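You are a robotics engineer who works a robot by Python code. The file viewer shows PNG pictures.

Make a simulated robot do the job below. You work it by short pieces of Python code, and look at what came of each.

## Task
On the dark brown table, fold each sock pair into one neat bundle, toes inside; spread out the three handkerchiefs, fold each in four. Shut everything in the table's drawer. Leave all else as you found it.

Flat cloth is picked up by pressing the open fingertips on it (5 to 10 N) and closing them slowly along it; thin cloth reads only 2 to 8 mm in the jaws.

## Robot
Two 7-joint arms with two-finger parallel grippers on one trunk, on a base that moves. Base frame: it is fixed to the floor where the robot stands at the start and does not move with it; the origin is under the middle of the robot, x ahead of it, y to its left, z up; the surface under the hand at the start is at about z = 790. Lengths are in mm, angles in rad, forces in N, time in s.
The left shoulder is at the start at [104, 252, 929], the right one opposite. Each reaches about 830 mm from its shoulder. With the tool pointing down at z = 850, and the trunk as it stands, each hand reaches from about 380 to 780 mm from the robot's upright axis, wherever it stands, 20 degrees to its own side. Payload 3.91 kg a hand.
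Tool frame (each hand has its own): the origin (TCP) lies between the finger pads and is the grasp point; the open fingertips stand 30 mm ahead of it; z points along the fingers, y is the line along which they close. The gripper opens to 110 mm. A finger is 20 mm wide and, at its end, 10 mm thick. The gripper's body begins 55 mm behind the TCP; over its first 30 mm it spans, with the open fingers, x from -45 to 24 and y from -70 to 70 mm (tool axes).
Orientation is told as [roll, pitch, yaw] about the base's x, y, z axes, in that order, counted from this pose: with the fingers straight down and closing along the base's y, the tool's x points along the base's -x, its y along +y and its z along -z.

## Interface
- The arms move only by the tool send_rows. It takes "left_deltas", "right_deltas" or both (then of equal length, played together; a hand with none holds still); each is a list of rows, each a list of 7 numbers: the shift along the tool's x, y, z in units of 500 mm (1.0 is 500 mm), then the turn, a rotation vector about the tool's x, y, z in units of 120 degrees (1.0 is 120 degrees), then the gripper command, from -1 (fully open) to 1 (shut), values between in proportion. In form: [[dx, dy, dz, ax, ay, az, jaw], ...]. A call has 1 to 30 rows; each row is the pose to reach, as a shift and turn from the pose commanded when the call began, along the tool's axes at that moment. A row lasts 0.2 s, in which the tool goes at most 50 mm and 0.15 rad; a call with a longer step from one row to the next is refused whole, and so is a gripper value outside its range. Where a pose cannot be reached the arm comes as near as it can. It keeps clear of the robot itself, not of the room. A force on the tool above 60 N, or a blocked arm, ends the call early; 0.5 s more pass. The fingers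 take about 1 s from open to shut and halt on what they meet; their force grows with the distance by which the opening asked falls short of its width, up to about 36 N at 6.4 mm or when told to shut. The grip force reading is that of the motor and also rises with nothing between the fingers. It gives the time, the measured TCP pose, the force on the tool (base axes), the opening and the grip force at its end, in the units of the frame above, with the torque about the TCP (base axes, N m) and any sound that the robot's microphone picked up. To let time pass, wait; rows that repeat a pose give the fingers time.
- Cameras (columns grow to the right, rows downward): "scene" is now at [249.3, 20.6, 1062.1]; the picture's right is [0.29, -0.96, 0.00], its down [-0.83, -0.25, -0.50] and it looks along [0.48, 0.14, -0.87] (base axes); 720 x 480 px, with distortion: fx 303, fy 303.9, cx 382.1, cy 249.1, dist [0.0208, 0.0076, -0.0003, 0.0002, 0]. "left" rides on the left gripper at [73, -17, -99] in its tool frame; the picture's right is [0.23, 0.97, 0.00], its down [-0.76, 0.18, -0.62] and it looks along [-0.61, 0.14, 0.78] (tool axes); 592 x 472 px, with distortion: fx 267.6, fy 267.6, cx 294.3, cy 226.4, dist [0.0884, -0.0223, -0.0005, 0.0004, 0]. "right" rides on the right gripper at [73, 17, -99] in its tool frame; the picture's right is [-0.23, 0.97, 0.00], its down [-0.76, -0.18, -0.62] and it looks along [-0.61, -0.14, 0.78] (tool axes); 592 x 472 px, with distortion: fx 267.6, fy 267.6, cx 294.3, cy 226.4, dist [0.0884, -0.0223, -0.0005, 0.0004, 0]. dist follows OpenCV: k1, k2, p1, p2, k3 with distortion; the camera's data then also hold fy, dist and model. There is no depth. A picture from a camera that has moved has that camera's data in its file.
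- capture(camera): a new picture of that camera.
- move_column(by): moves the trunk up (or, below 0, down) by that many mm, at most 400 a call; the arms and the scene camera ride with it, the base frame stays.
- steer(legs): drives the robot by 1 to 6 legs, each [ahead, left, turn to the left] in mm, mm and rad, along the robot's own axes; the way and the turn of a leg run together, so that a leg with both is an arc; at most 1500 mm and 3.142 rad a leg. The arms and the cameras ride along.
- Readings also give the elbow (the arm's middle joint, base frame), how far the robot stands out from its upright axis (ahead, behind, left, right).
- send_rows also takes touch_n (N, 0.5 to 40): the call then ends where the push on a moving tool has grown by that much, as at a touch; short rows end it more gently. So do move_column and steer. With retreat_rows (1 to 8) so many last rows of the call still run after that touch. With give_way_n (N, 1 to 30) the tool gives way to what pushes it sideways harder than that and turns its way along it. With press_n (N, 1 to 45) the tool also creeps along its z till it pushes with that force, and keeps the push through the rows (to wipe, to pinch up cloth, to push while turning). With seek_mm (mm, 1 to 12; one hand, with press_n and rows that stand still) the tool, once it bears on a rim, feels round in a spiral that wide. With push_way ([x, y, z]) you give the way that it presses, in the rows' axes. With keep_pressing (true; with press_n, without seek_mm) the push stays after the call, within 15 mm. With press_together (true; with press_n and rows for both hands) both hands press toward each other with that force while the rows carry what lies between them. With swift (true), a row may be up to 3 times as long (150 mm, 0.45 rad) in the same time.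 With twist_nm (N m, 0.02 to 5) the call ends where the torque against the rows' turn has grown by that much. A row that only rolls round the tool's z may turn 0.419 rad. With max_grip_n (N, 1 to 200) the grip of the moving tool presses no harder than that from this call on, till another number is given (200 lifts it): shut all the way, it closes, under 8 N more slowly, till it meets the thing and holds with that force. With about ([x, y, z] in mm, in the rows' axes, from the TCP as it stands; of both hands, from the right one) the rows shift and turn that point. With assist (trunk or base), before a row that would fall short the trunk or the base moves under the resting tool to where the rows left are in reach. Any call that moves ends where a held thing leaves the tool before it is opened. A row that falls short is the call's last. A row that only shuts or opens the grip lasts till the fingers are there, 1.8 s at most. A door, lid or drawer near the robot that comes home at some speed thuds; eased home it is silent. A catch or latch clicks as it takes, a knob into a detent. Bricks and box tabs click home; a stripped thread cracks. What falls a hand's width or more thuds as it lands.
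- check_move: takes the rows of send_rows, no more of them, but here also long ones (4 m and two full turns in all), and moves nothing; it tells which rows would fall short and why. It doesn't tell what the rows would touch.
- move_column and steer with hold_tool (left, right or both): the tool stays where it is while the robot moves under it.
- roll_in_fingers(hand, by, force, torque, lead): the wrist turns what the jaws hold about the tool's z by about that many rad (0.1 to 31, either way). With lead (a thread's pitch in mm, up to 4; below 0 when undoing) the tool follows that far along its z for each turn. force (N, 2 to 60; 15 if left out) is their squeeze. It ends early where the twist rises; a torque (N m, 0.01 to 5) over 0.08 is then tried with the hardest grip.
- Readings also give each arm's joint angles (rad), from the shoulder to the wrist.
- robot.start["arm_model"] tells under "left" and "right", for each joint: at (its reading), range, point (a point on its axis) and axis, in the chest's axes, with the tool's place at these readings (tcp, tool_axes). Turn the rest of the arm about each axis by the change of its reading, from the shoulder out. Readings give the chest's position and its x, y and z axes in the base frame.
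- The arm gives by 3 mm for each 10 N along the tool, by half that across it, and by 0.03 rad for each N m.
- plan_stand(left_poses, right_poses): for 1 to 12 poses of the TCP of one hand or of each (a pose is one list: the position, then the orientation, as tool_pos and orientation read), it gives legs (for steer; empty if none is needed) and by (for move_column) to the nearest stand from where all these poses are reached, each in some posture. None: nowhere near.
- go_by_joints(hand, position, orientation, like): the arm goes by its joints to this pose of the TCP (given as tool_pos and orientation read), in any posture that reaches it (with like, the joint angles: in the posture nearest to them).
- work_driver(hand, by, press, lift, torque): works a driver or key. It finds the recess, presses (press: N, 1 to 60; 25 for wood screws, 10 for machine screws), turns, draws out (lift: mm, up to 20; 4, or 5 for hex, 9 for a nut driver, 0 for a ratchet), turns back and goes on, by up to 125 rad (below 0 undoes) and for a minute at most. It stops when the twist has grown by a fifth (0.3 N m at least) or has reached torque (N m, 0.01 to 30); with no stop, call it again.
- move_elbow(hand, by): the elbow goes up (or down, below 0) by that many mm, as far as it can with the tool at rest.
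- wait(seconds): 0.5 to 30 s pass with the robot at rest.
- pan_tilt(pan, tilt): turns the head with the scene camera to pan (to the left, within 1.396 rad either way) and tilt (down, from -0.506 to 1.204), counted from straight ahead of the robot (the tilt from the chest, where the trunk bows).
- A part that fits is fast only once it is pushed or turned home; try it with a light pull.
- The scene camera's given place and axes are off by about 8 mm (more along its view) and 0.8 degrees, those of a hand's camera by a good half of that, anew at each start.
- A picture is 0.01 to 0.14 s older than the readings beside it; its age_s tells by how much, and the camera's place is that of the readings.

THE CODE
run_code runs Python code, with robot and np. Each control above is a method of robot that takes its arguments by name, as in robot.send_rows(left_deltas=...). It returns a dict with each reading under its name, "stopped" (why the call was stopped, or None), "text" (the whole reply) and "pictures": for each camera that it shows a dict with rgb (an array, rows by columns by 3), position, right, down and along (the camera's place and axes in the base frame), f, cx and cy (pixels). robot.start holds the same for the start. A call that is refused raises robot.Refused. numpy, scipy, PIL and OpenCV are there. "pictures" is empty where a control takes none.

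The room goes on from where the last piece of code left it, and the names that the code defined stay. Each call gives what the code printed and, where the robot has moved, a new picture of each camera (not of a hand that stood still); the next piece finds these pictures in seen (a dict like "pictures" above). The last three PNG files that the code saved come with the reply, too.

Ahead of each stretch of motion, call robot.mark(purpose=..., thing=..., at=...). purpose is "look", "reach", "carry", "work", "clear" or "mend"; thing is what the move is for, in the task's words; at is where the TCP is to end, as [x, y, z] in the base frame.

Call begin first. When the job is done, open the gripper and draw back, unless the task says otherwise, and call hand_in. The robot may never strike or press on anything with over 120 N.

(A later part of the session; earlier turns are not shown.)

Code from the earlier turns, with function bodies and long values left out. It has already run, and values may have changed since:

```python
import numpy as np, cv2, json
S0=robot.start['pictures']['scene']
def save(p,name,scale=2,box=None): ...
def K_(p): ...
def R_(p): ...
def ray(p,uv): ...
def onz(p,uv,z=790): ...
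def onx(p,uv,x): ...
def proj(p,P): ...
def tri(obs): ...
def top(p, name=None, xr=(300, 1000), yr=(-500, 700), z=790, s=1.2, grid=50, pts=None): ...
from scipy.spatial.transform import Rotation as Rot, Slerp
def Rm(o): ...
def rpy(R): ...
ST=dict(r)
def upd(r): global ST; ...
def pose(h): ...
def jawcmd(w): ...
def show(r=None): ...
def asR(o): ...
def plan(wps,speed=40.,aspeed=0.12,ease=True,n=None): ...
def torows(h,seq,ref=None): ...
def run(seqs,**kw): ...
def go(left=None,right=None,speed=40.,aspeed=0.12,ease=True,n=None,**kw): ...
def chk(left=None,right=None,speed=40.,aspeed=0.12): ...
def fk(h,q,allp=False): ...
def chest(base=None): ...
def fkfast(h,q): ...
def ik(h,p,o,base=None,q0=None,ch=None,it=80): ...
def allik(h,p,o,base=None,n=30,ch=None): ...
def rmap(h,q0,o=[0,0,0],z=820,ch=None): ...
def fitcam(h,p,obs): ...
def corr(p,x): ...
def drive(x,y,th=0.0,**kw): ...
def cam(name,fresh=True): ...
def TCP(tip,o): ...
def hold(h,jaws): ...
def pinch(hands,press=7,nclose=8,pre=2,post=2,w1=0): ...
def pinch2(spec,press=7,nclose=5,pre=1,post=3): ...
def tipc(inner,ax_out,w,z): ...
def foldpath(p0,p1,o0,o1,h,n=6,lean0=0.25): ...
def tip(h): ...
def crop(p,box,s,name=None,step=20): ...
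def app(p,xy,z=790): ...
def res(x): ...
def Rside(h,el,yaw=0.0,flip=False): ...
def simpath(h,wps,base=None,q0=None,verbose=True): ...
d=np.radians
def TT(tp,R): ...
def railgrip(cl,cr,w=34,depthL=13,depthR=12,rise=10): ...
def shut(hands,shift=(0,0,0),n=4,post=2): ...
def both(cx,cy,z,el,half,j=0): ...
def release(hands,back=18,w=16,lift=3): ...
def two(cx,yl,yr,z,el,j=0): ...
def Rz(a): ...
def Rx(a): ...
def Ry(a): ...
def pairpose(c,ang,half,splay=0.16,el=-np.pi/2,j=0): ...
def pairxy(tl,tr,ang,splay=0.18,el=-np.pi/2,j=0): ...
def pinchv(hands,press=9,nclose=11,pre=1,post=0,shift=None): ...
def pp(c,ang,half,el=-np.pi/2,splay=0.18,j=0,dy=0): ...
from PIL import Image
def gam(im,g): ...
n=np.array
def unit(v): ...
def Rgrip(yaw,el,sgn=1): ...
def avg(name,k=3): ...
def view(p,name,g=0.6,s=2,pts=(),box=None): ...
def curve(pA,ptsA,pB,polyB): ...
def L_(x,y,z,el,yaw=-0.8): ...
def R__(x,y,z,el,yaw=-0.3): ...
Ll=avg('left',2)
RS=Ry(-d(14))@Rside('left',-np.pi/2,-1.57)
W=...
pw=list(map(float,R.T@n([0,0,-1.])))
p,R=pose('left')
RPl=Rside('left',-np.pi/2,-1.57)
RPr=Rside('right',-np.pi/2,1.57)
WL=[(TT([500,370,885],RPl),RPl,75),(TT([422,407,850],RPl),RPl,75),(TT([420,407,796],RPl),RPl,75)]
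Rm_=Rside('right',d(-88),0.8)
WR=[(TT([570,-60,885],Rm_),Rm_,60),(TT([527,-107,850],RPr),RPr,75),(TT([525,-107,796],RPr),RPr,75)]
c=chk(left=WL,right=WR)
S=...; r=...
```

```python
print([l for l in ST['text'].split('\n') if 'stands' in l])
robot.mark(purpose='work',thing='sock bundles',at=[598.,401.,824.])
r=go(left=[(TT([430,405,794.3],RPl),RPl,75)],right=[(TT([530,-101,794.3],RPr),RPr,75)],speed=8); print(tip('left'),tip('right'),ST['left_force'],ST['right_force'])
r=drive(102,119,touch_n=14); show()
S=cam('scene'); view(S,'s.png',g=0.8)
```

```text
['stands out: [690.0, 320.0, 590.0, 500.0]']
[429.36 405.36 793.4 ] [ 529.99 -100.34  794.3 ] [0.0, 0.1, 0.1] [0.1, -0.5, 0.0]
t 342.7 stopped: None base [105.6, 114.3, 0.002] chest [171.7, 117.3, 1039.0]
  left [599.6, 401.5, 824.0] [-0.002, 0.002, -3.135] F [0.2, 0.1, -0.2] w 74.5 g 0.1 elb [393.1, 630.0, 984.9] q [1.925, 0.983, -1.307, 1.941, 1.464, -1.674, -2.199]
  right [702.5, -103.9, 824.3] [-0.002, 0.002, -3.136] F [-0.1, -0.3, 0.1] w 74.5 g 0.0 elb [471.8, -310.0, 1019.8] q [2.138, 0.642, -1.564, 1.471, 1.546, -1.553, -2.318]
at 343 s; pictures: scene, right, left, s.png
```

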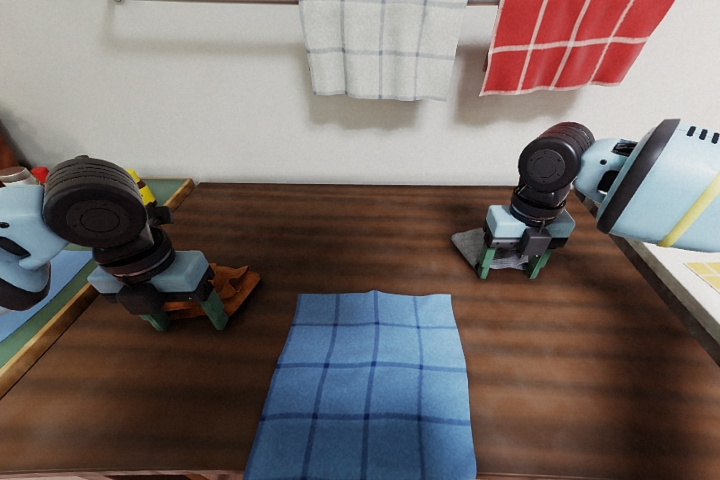

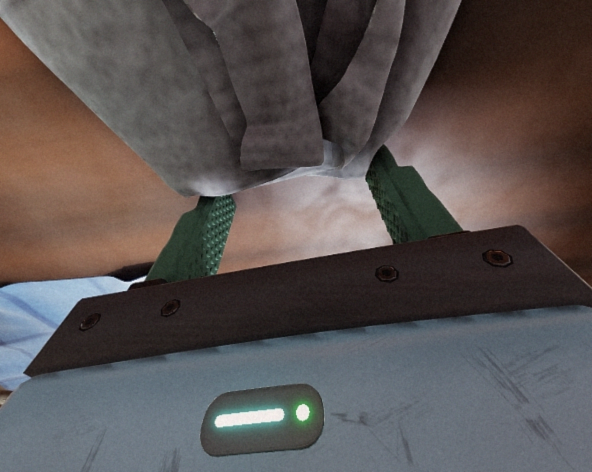

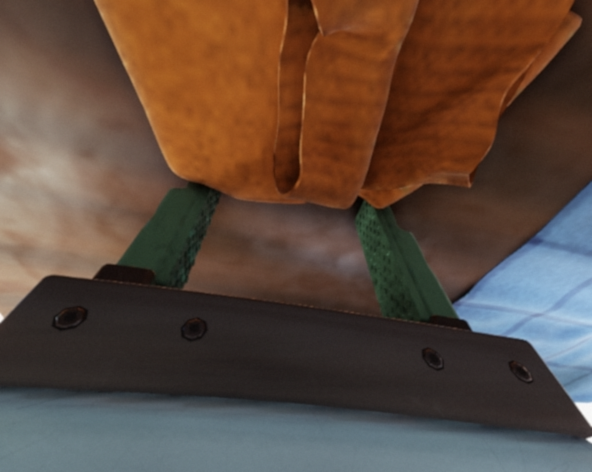

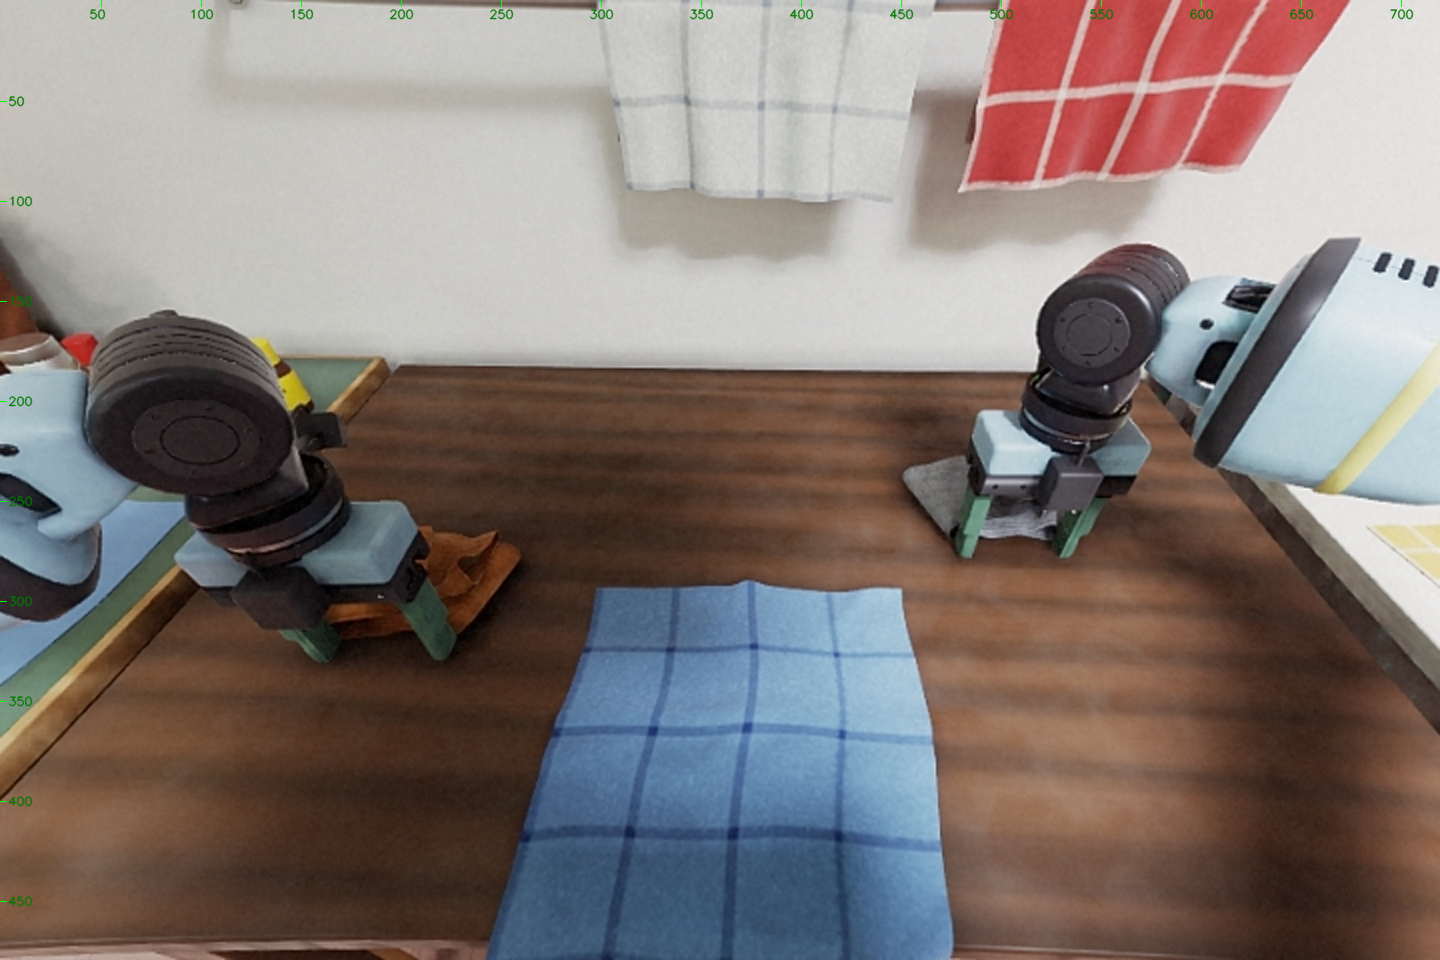

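```python
robot.mark(purpose='work',thing='orange sock bundle',at=[700.,410.,824.])
r=go(left=[(TT([700,410,794],RPl),RPl,75)],speed=20); print(r['stopped'],tip('left'),ST['left_force'])
robot.mark(purpose='clear',thing='sock bundles',at=[685.,410.,960.])
pl,pr=pose('left')[0],pose('right')[0]
r=go(left=[(pl+[-12,0,3],RPl,75),(pl+[-18,0,18],RPl,75)],right=[(pr+[-12,0,3],RPr,75),(pr+[-18,0,18],RPr,75)],speed=14)
r=upd(robot.move_column(by=110)); show()
S=avg('scene',2); view(S,'s.png',g=0.8); print(ST['chest axes'])
```

```text
None [699.14 409.76 794.1 ] [-0.1, 0.0, -0.4]
t 347.6 stopped: None base [105.4, 114.4, 0.002] chest [151.6, 117.7, 1144.5]
  left [681.6, 410.3, 950.8] [0.002, -0.002, 3.14] F [0.4, 0.0, 0.0] w 74.5 g 0.1 elb [429.2, 564.2, 1051.9] q [1.665, 0.696, -0.955, 1.48, 1.237, -1.895, -2.503]
  right [684.2, -103.6, 951.5] [-0.002, 0.0, 3.138] F [0.2, -0.2, -0.5] w 74.5 g 0.1 elb [453.1, -293.9, 1064.0] q [1.747, 0.578, -1.087, 1.466, 1.285, -1.852, -2.351]
[[0.8917, -0.0016, -0.4526], [0.0018, 1.0, 0.0], [0.4526, -0.0008, 0.8917]]
at 348 s; pictures: scene, right, left, s.png
```

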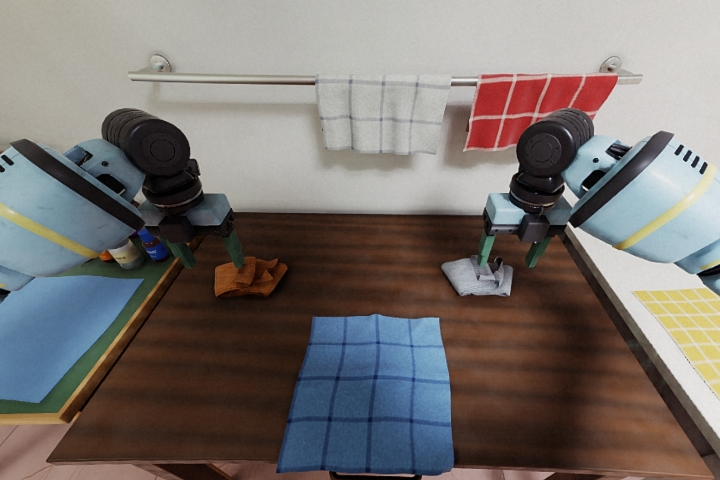

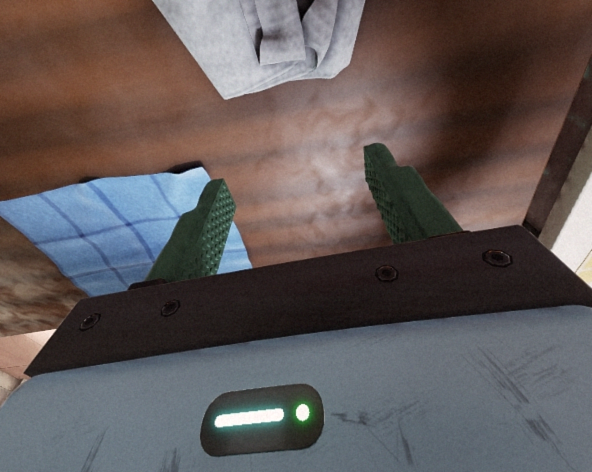

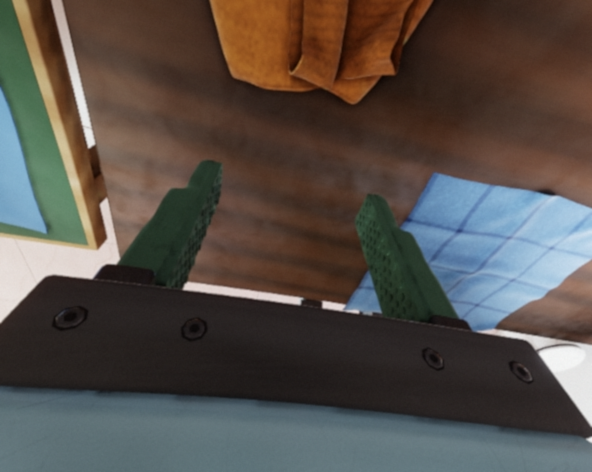

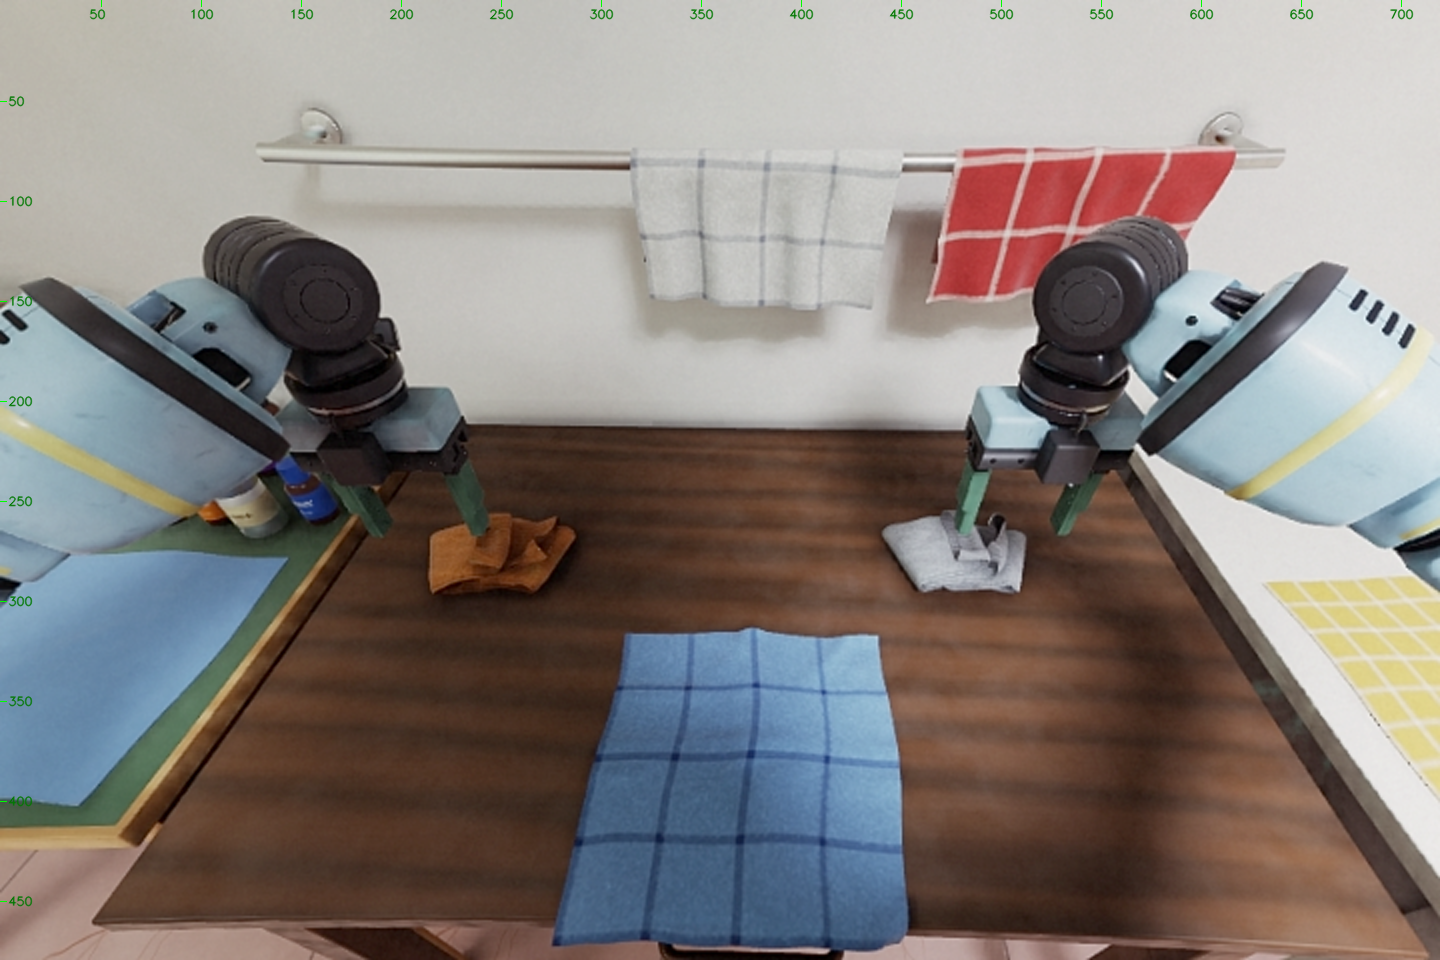

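```python
Sw0=S
EL=d(40); RL=Rside('left',EL); RR_=Rside('right',EL)
def HS(h,x,y,z,el,yaw=0.,j=34): R=Rside(h,d(el),yaw); return (TT([x,y,z],R),R,j)
WL=[HS('left',740,300,950,-45,-0.7,50),HS('left',810,235,985,0,-0.15,38),HS('left',880,220,1020,40,0,34)]
WR=[HS('right',740,-30,950,-45,0.7,50),HS('right',805,8,980,0,0.15,38),HS('right',874,18,1012,40,0,34)]
g=railgrip((913.5,220,1027),(907,18,1019),depthL=14,depthR=13,rise=9)
for h,W in (('left',WL),('right',WR)):
    q,w=simpath(h,[(a,b) for a,b,c in W+g[h]])
c=chk(left=WL+g['left'],right=WR+g['right'])
```

```text
left [724. 314. 971.] err 0.0 dq 0.09 q [ 1.33  0.67 -0.64  1.77  1.06 -1.26 -1.56] elb [392. 563. 977.] wr [ 621.  400. 1106.]
   left [780. 239. 985.] err 0.0 dq 0.17 q [ 0.96  0.16 -0.47  1.74 -0.33 -0.66 -0.95] elb [350. 410. 857.] wr [592. 268. 985.]
   left [ 857.  220. 1001.] err 0.3 dq 0.57 q [ 1.24 -0.34  0.23  0.75 -0.29  0.78 -1.72] elb [410. 263. 928.] wr [711. 220. 879.]
   left [ 892.  220. 1009.] err 2.0 dq 0.38 q [ 1.55 -0.26  0.32  0.19 -0.23  1.02 -1.81] elb [ 468.  292. 1007.] wr [744. 221. 888.]
   left [ 894.  220. 1030.] err 0.3 dq 0.21 q [ 1.48 -0.29  0.3   0.39 -0.25  0.89 -1.78] elb [457. 281. 989.] wr [748. 220. 907.]
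   right [724. -44. 971.] err 0.0 dq 0.09 q [ 1.42  0.65 -0.79  1.77  1.04 -1.21 -1.45] elb [ 406. -320.  992.] wr [ 621. -130. 1106.]
   right [775.   4. 980.] err 0.0 dq 0.18 q [ 1.    0.23 -0.58  1.74 -0.4  -0.69 -0.78] elb [ 356. -194.  865.] wr [587. -25. 980.]
   right [851.  18. 993.] err 0.2 dq 0.56 q [ 1.21 -0.34  0.2   0.76 -0.26  0.79 -1.73] elb [405. -28. 924.] wr [705.  18. 871.]
   right [ 884.   18. 1001.] err 0.3 dq 0.37 q [ 1.51 -0.27  0.28  0.22 -0.21  1.02 -1.81] elb [463. -54. 998.] wr [738.  18. 879.]
   right [ 886.   18. 1022.] err 0.1 dq 0.24 q [ 1.43 -0.31  0.26  0.46 -0.23  0.87 -1.78] elb [447. -42. 976.] wr [740.  18. 900.]
29 rows: every row is in reach
at 348 s; pictures: scene
```

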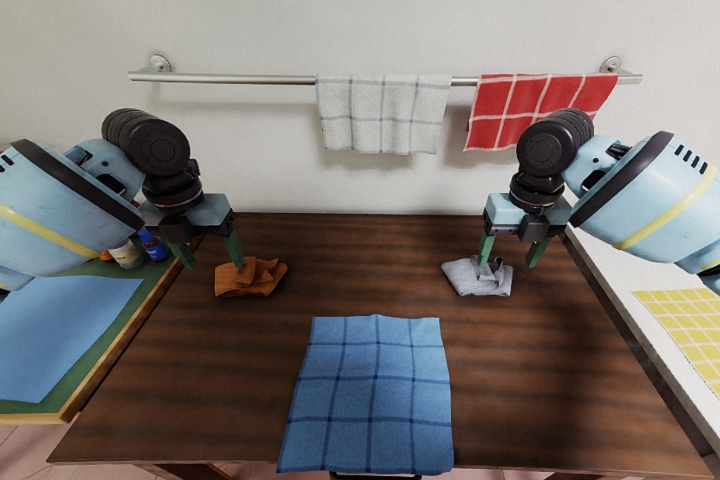

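```python
robot.mark(purpose='reach',thing='white handkerchief',at=list(map(float,WL[-1][0])))
r=drive(134,118); print(ST['robot x, y, heading'],r['stopped'])
WL=[HS('left',770,305,955,-45,-0.7,50),HS('left',835,240,990,0,-0.2,38),HS('left',882,220,1020,40,0,34)]
WR=[HS('right',770,-40,955,-45,0.7,50),HS('right',830,3,985,0,0.2,38),HS('right',876,18,1012,40,0,34)]
for h,W in (('left',WL),('right',WR)): simpath(h,[(a,b) for a,b,c in W+g[h]])
c=chk(left=WL+g['left'],right=WR+g['right'])
if 'every row' in c['text']:
    r=go(left=WL,right=WR,speed=36,aspeed=0.13); show()
    Lw=avg('left',3); Rw=avg('right',3); Sw=avg('scene',2)
    pts=[(913.4,235,1026.6),(913.8,179,1027),(907.7,119,1022),(903.6,59,1021),(908,3,1018),(929,238,1060)]
    view(Lw,'l.png',g=1,pts=pts); view(Rw,'r.png',g=1,pts=pts); view(Sw,'s.png',g=1,s=4,box=(250,60,520,260),pts=pts)
```

```text
[133.6, 122.1, -0.002] None
   left [754. 319. 976.] err 0.0 dq 0.09 q [ 1.34  0.68 -0.64  1.77  1.07 -1.27 -1.56] elb [423. 567. 980.] wr [ 651.  405. 1111.]
   left [806. 246. 990.] err 0.0 dq 0.16 q [ 0.96  0.2  -0.46  1.77 -0.22 -0.64 -1.01] elb [379. 425. 858.] wr [619. 284. 990.]
   left [ 859.  220. 1001.] err 0.3 dq 0.37 q [ 1.1  -0.36  0.14  0.97 -0.25  0.68 -1.72] elb [408. 260. 900.] wr [713. 220. 879.]
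   left [ 892.  220. 1009.] err 0.1 dq 0.13 q [ 1.26 -0.33  0.19  0.73 -0.22  0.77 -1.75] elb [445. 270. 933.] wr [746. 220. 887.]
   left [ 894.  220. 1030.] err 0.0 dq 0.07 q [ 1.26 -0.34  0.18  0.8  -0.23  0.7  -1.75] elb [444. 266. 934.] wr [748. 220. 908.]
   right [754. -54. 976.] err 0.0 dq 0.09 q [ 1.43  0.68 -0.77  1.76  1.07 -1.21 -1.48] elb [ 432. -325.  996.] wr [ 651. -140. 1111.]
   right [801.  -3. 985.] err 0.0 dq 0.16 q [ 0.99  0.27 -0.55  1.77 -0.29 -0.66 -0.86] elb [ 381. -204.  866.] wr [614. -41. 985.]
   right [853.  18. 993.] err 0.2 dq 0.51 q [ 1.08 -0.36  0.13  0.98 -0.26  0.69 -1.71] elb [402. -20. 895.] wr [707.  18. 871.]
   right [ 884.   18. 1001.] err 0.1 dq 0.12 q [ 1.23 -0.33  0.18  0.76 -0.24  0.77 -1.74] elb [437. -28. 926.] wr [738.  18. 879.]
   right [ 886.   18. 1022.] err 0.0 dq 0.07 q [ 1.23 -0.34  0.17  0.83 -0.24  0.7  -1.73] elb [436. -25. 926.] wr [740.  18. 900.]
29 rows: every row is in reach
t 357.4 stopped: None base [133.6, 122.2, -0.002] chest [179.5, 121.1, 1144.1]
  left [857.2, 220.1, 1001.5] [2.272, 0.0, -1.572] F [0.1, -0.1, -0.4] w 33.6 g 0.2 elb [447.0, 374.2, 912.3] q [1.244, 0.07, -0.785, 0.97, -2.021, -0.895, 0.798]
  right [851.1, 18.4, 994.6] [-2.27, 0.003, 1.569] F [1.2, 2.9, 0.8] w 33.6 g 0.1 elb [414.9, -82.1, 885.9] q [1.103, -0.119, -0.335, 0.984, 0.503, 0.719, -2.107]
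  > left joints allow a turn about the tool's z of: [4.014, -2.269]
  > right joints allow a turn about the tool's z of: [5.411, -1.047]
at 357 s; pictures: scene, right, left, l.png, r.png, s.png
```

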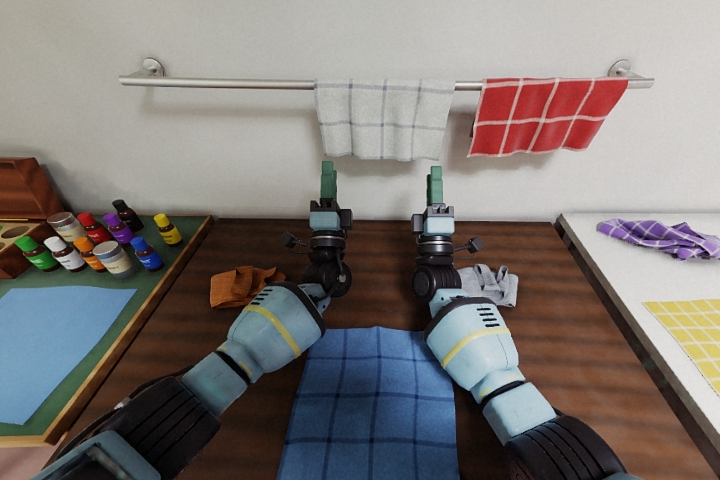

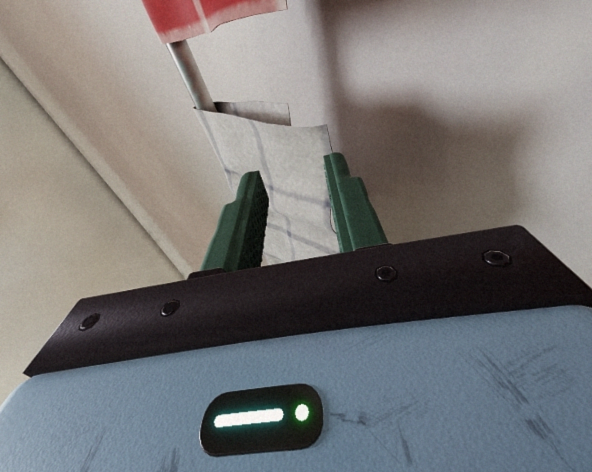

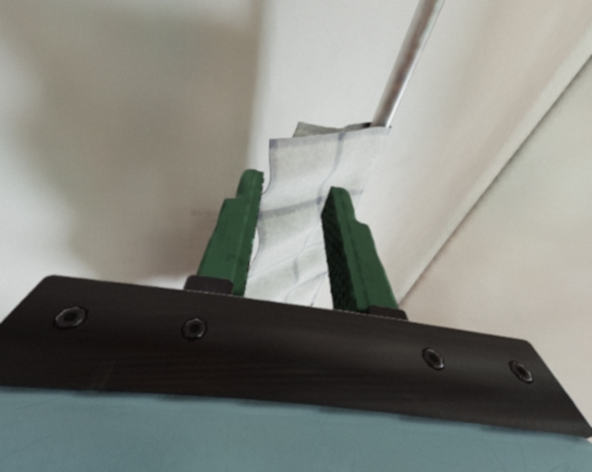

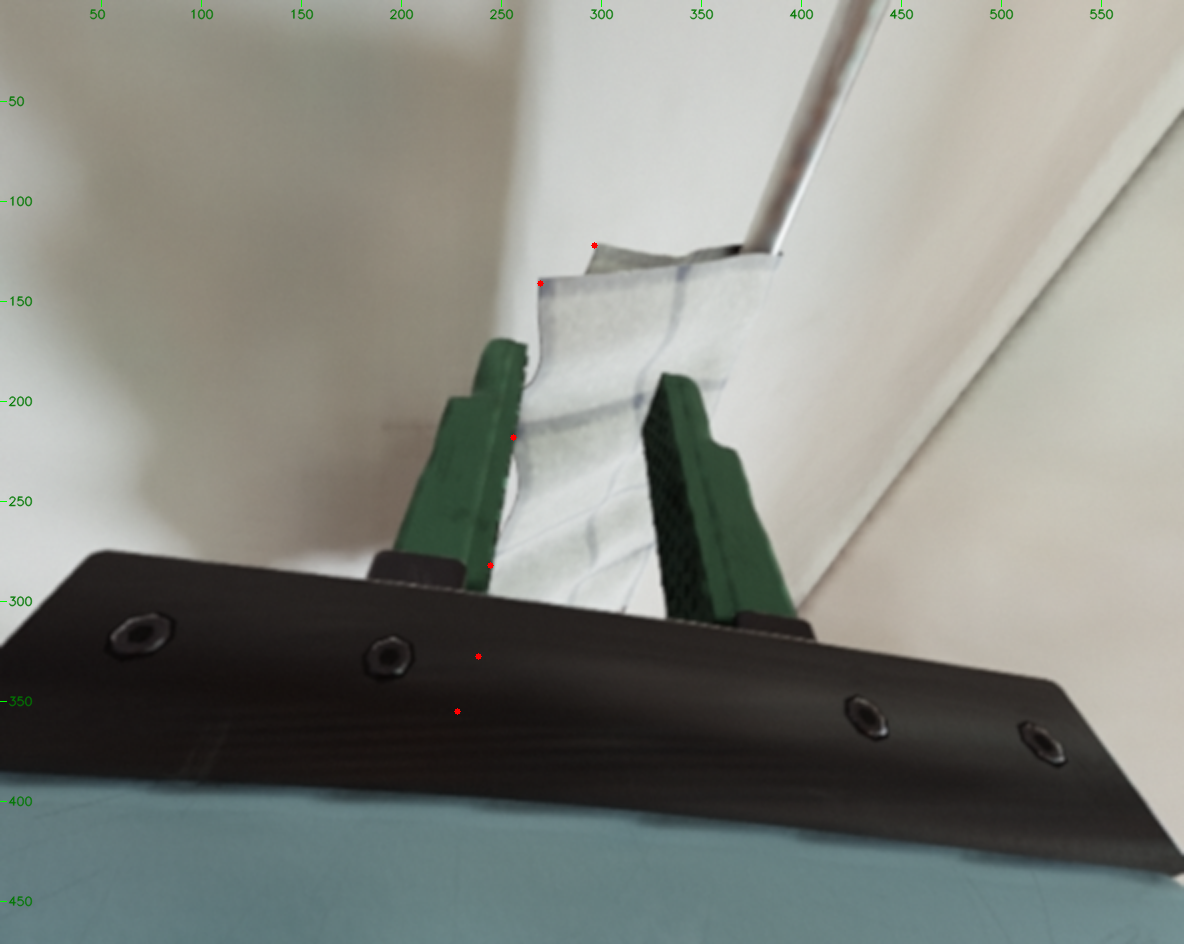

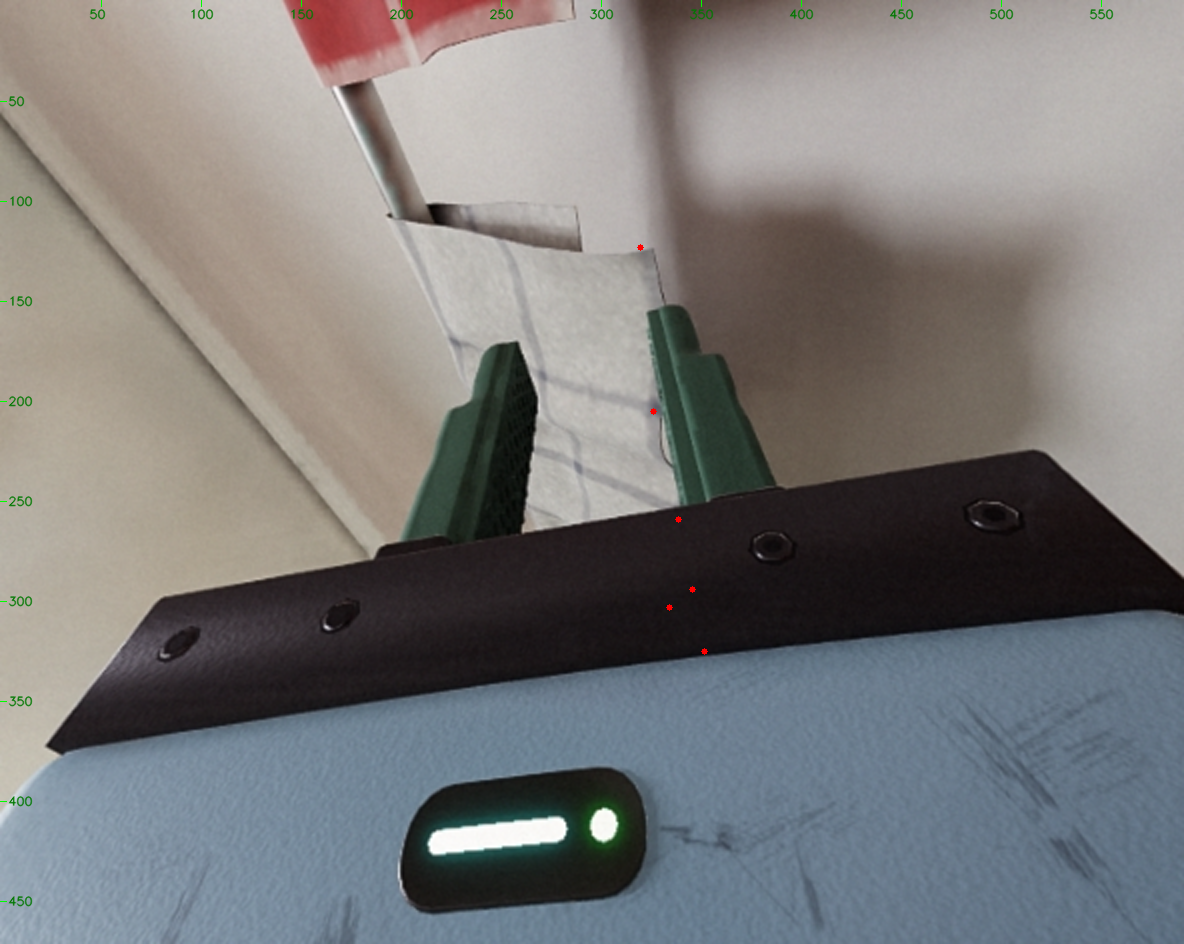

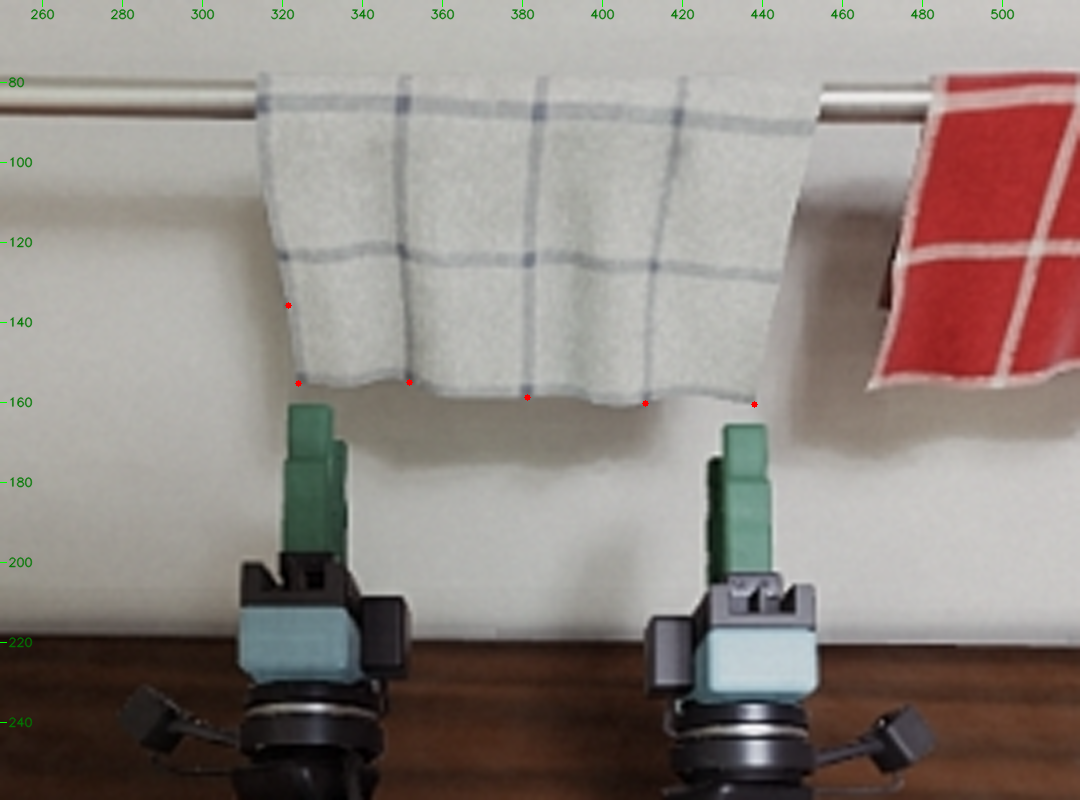

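```python
cl,e=tri([(Lw,(269,138.5)),(Sw,(324,155.5))]);print('L',cl,e)
cr,e=tri([(Rw,(326,123.5)),(Sw,(437,160))]);print('R',cr,e)
print('L1',*tri([(Lw,(257,214)),(Sw,(352,154))])); print('R1',*tri([(Rw,(329,204)),(Sw,(410.5,161))]))
print('backL',*tri([(Lw,(297,121)),(S0 if 0 else Lw,(297,121))]) if 0 else onx(Lw,(297,121),929),'backR',onx(Rw,(288,102.5),926))
for uv in [(313.5,85),(350,85),(384,87),(419,88),(454,91)]: print(onx(Sw,uv,910).round(1))
for uv in [(482,84),(629,84)]: print(onx(Sw,uv,906).round(1))
```

```text
L [ 914.06  235.93 1026.28] [array([-0.3,  0.6]), array([-0.2, -0.1])]
R [ 912.26    4.78 1017.06] [array([-0.1, -0.1]), array([-0.,  0.])]
L1 [ 916.51  179.34 1028.84] [array([-0.6,  1.1]), array([-0.3, -0.3])]
R1 [ 905.08   59.17 1019.15] [array([0.4, 0.9]), array([ 0.3, -0.2])]
backL 929.0 238.94447890206416 1059.7336796334419 backR [ 926.     -2.37 1056.91]
[ 910.   235.8 1156. ]
[ 910.   172.9 1156.2]
[ 910.   114.2 1153.1]
[ 910.    53.4 1151.5]
[ 910.    -8.2 1146.4]
[ 906.   -53.3 1158.1]
[ 906.  -300.5 1153.9]
at 357 s; pictures: none, as the robot has not moved
```

```python
g=railgrip((914.5,221,1027),(910.5,20,1017.5),depthL=14,depthR=13,rise=9)
robot.mark(purpose='reach',thing='white handkerchief',at=list(map(float,g['left'][-1][0])))
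r=go(left=g['left'],right=g['right'],speed=11); print(r['stopped'],tip('left'),tip('right'))
La=cam('left'); Ra=cam('right')
r=shut(['left','right'],(-5,0,2)); show()
Lb=cam('left'); Rb=cam('right')
def quad(ps,name,box=(190,70,410,290),s=2.5,g=0.9):
    ims=[cv2.resize(gam(p['rgb'][box[1]:box[3],box[0]:box[2]],g),None,fx=s,fy=s,interpolation=cv2.INTER_CUBIC) for p in ps]
    Image.fromarray(np.vstack([np.hstack(ims[i:i+2]) for i in range(0,len(ims),2)])).save(name)
quad([La,Ra,Lb,Rb],'q.png')
```

```text
None [ 918.34  221.03 1048.63] [ 913.34   19.87 1038.53]
t 360.6 stopped: None base [133.7, 122.1, -0.002] chest [179.9, 120.9, 1144.1]
  left [890.6, 221.1, 1031.5] [2.269, 0.003, -1.571] F [0.2, 0.2, 0.2] w 1.9 g 35.9 elb [472.1, 361.0, 943.9] q [1.367, 0.031, -0.791, 0.822, -2.012, -0.874, 0.855]
  right [885.3, 20.3, 1021.4] [-2.271, -0.005, 1.571] F [1.1, 3.0, 1.0] w 8.8 g 35.9 elb [446.9, -74.0, 920.9] q [1.246, -0.147, -0.314, 0.815, 0.496, 0.738, -2.066]
  > left joints allow a turn about the tool's z of: [4.014, -2.094]
  > right joints allow a turn about the tool's z of: [5.236, -1.222]
at 361 s; pictures: scene, right, left, q.png
```

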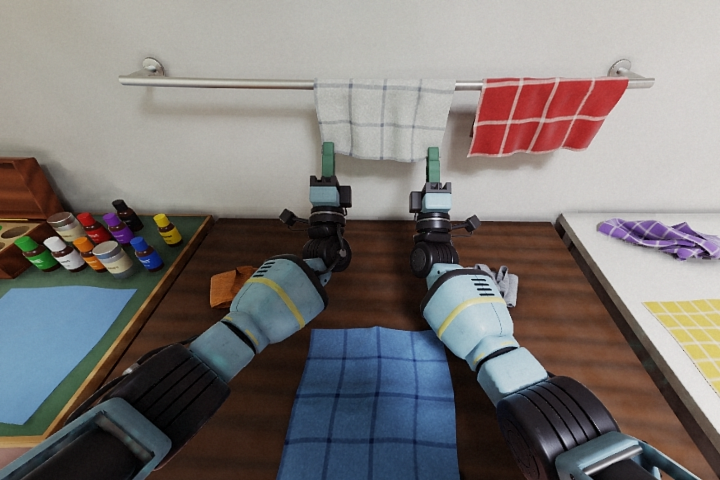

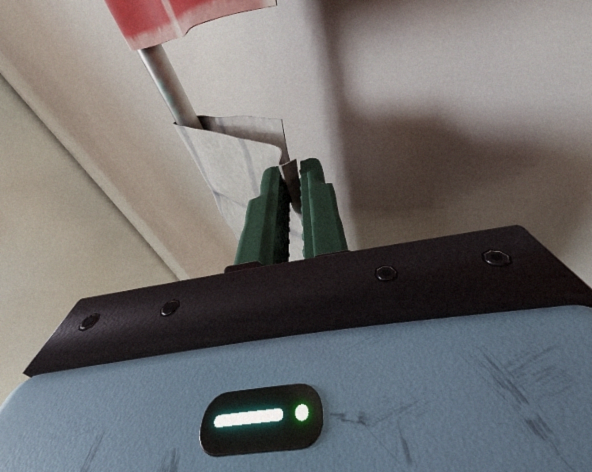

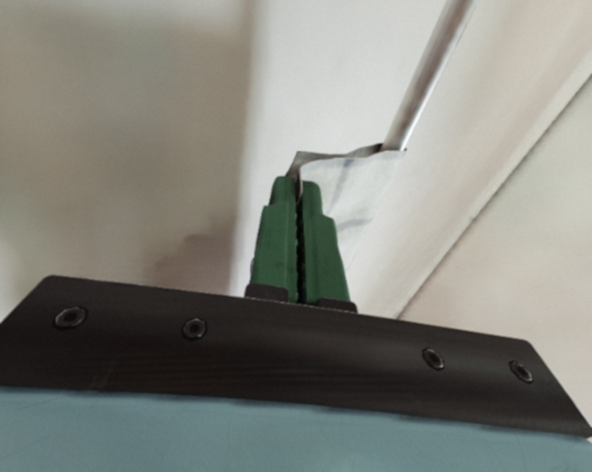

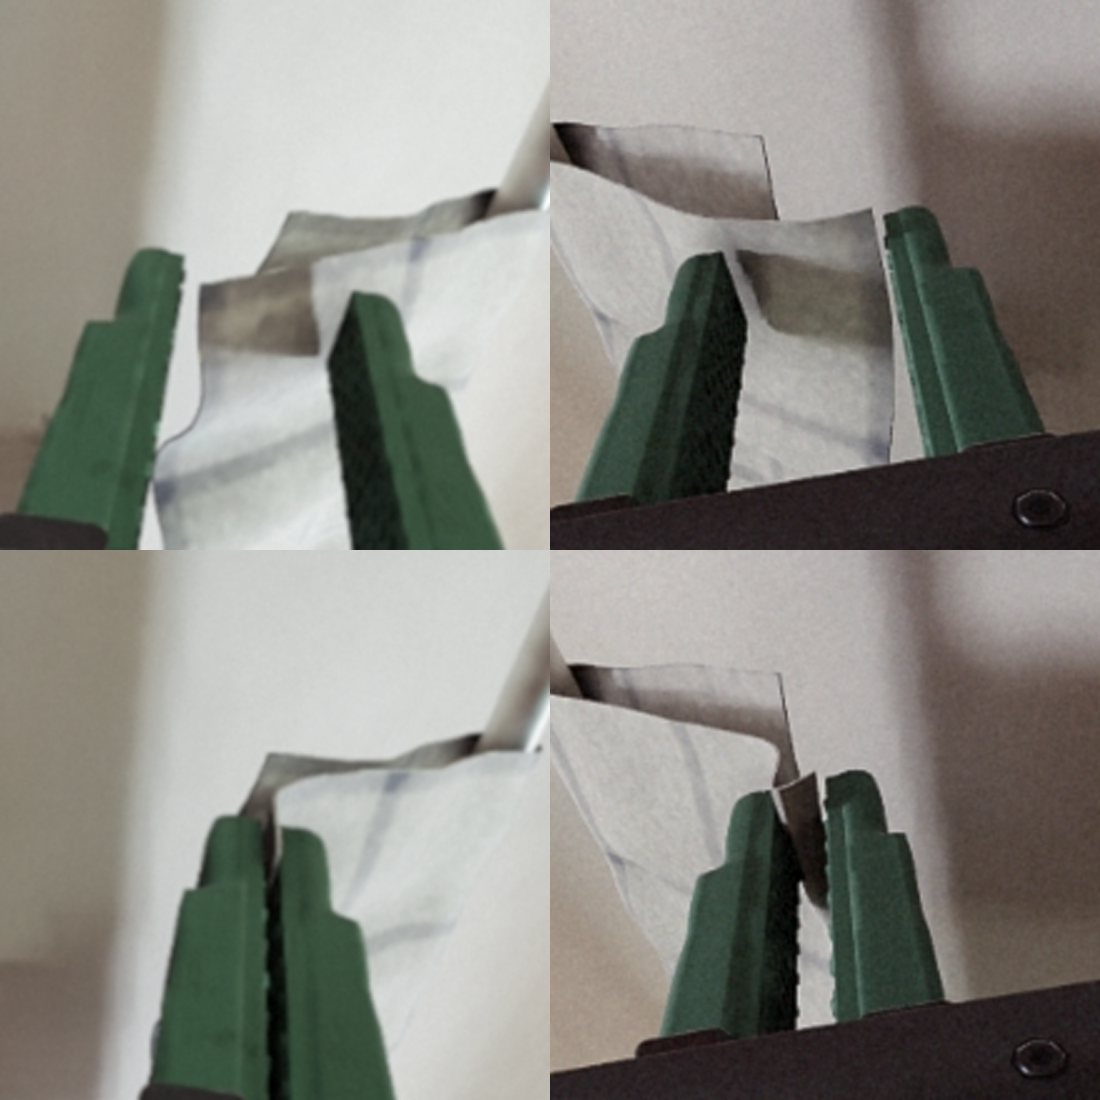

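```python
Rb=avg('right',4); view(Rb,'r.png',g=0.7,s=8,box=(240,110,350,240),pts=[tip('right')])
show(upd(robot.wait(seconds=0.5)))
```

```text
t 361.1 stopped: None base [133.7, 122.1, -0.002] chest [179.9, 120.9, 1144.0]
  left [890.6, 221.0, 1031.5] [2.269, 0.003, -1.571] F [0.2, 0.2, 0.3] w 1.9 g 35.6 elb [472.1, 361.0, 943.9] q [1.367, 0.031, -0.792, 0.822, -2.012, -0.874, 0.855]
  right [885.4, 20.2, 1021.4] [-2.271, -0.005, 1.571] F [1.3, 3.1, 1.0] w 8.8 g 36.0 elb [446.9, -74.0, 920.9] q [1.248, -0.147, -0.314, 0.813, 0.496, 0.738, -2.065]
at 361 s; pictures: scene, r.png
```

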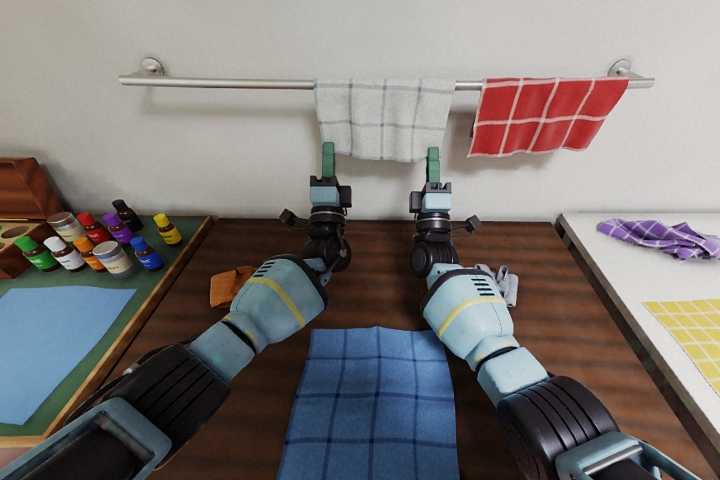

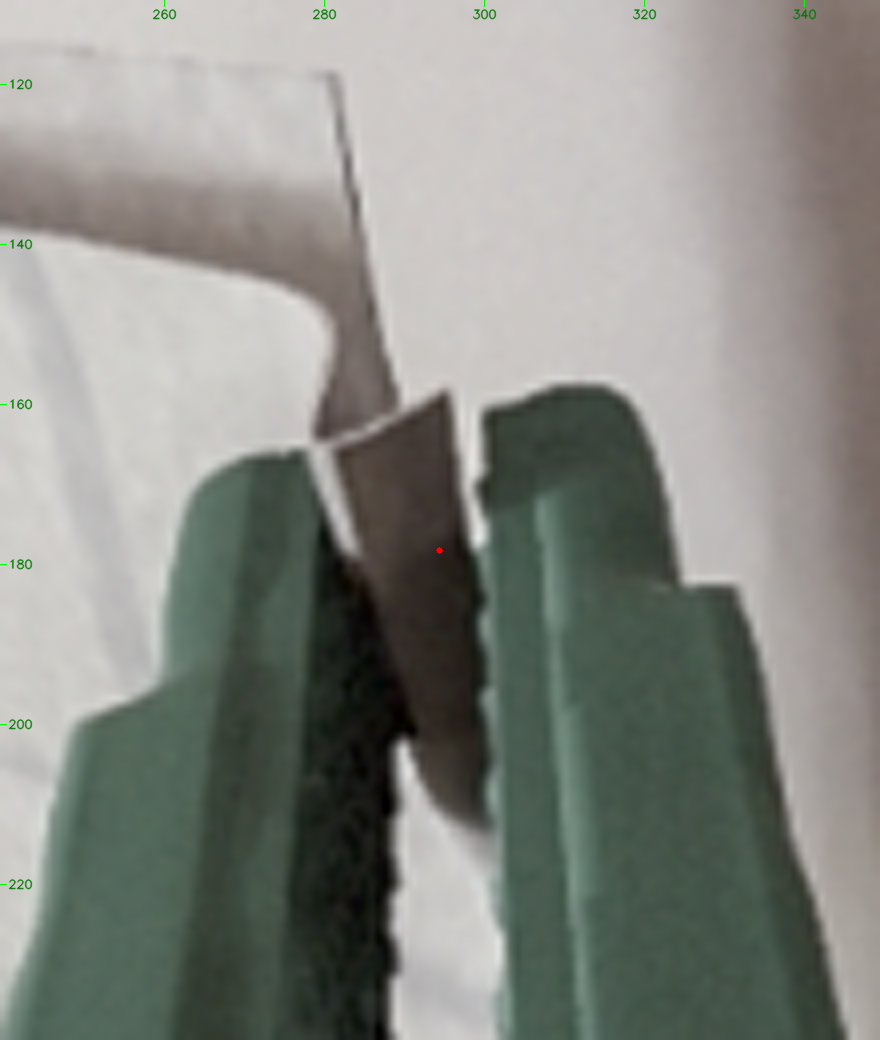

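```python
Rs=Rside('right',d(48))
cen=n([910.5,20,1017.5])+[14,0,8]-n([np.sin(d(48)),0,-np.cos(d(48))])*16
robot.mark(purpose='mend',thing='white handkerchief',at=list(map(float,TT(cen,Rs))))
c=chk(right=[(TT(cen,Rs),Rs,32)])
p,R=pose('right'); sl=Slerp([0,1],Rot.from_matrix([R,Rs])); t0=tip('right')
r=run({'right':[(TT(t0+(cen-t0)*t,sl(t).as_matrix()),sl(t).as_matrix(),j) for t,j in ((0.1,18),(0.4,27),(0.75,32),(1,32),(1,32))]}); show()
Rb=avg('right',3); view(Rb,'r.png',g=0.8,s=5,box=(200,90,400,260),pts=[(912.3,4.8,1017)])
```

```text
2 rows: every row is in reach
t 362.6 stopped: None base [133.7, 122.1, -0.002] chest [179.9, 120.9, 1144.0]
  left [890.6, 220.9, 1031.5] [2.269, 0.003, -1.571] F [0.0, 0.1, 0.5] w 1.9 g 35.5 elb [472.1, 361.0, 943.9] q [1.367, 0.031, -0.792, 0.822, -2.012, -0.874, 0.855]
  right [891.4, 19.9, 1015.0] [-2.407, 0.002, 1.571] F [0.7, 3.4, 0.7] w 31.9 g 0.1 elb [487.9, -56.9, 989.1] q [1.489, -0.195, -0.374, 0.262, 0.438, 1.152, -1.878]
  > right joints allow a turn about the tool's z of: [0.349, -0.175]
at 363 s; pictures: scene, right, r.png
```

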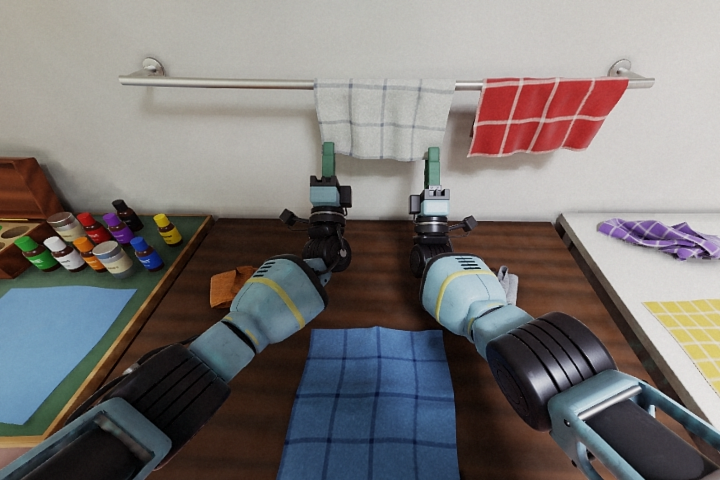

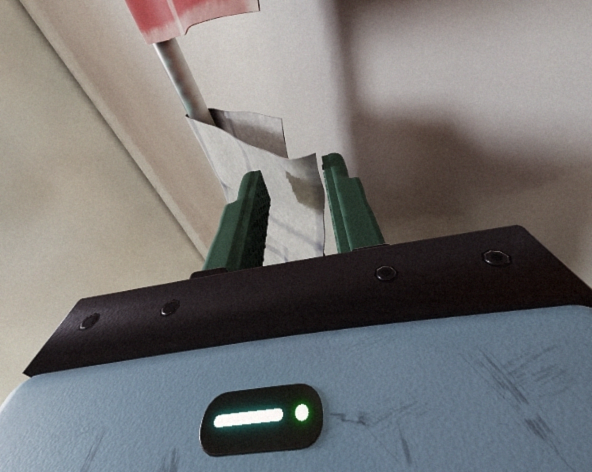

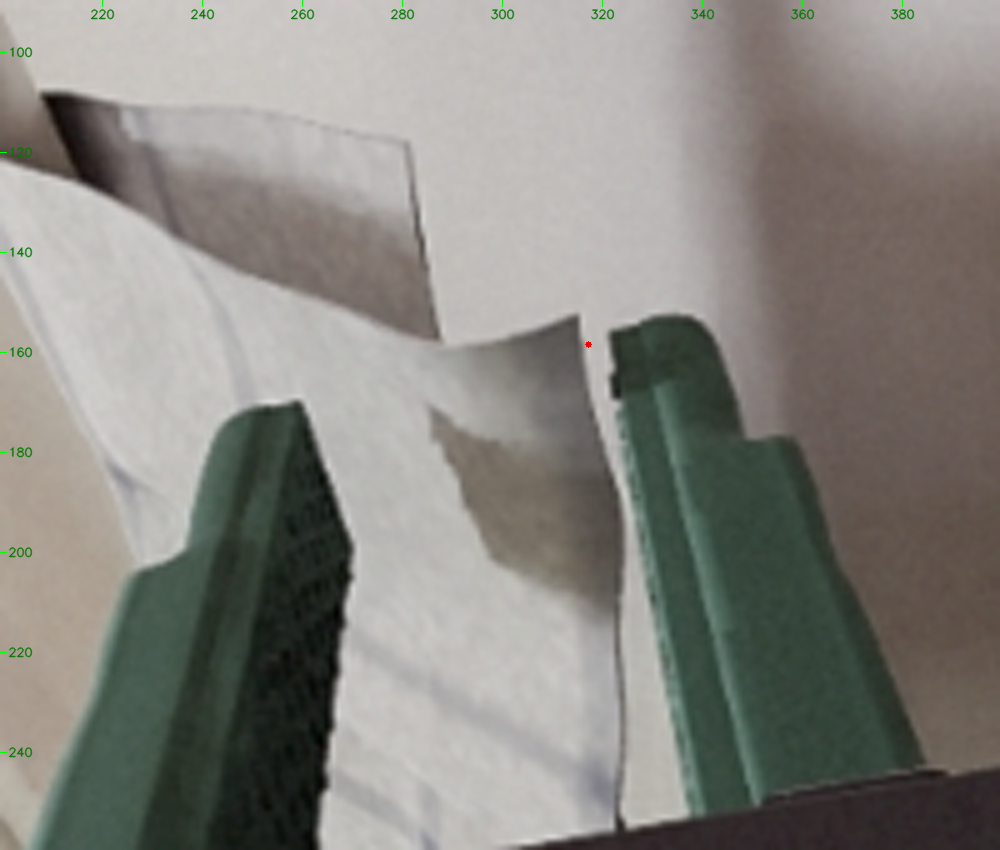

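```python
Rs=Rside('right',d(46)); nn=n([np.sin(d(46)),0,-np.cos(d(46))])
def lowtip(x,z,w,y=20.): return (TT(n([x,y,z])-nn*w/2,Rs),Rs,w)
seq=[lowtip(928,1029,32),lowtip(931,1033,32),lowtip(930,1038,31),lowtip(925,1041,29),lowtip(919,1043,24),lowtip(914,1044,16),lowtip(911,1045,8),lowtip(909,1045,0),lowtip(909,1045,0),lowtip(909,1045,0)]
print(robot.check_move(right_deltas=torows('right',seq))['text'])
robot.mark(purpose='mend',thing='white handkerchief',at=list(map(float,seq[-1][0])))
r=run({'right':seq}); show()
Rb=avg('right',3); view(Rb,'r.png',g=0.8,s=6,box=(220,110,370,250))
```

```text
every row is in reach
t 364.8 stopped: None base [133.7, 122.1, -0.002] chest [179.9, 120.9, 1144.0]
  left [890.5, 220.9, 1031.5] [2.269, 0.003, -1.571] F [0.1, 0.1, 0.5] w 1.9 g 35.8 elb [472.1, 361.0, 943.9] q [1.367, 0.031, -0.792, 0.822, -2.012, -0.874, 0.855]
  right [889.6, 20.3, 1022.5] [-2.375, -0.002, 1.571] F [1.0, 3.5, 1.1] w 2.1 g 31.9 elb [470.0, -69.0, 953.0] q [1.367, -0.159, -0.354, 0.55, 0.447, 0.972, -1.957]
  > right joints allow a turn about the tool's z of: [5.061, -1.047]
at 365 s; pictures: scene, right, r.png
```

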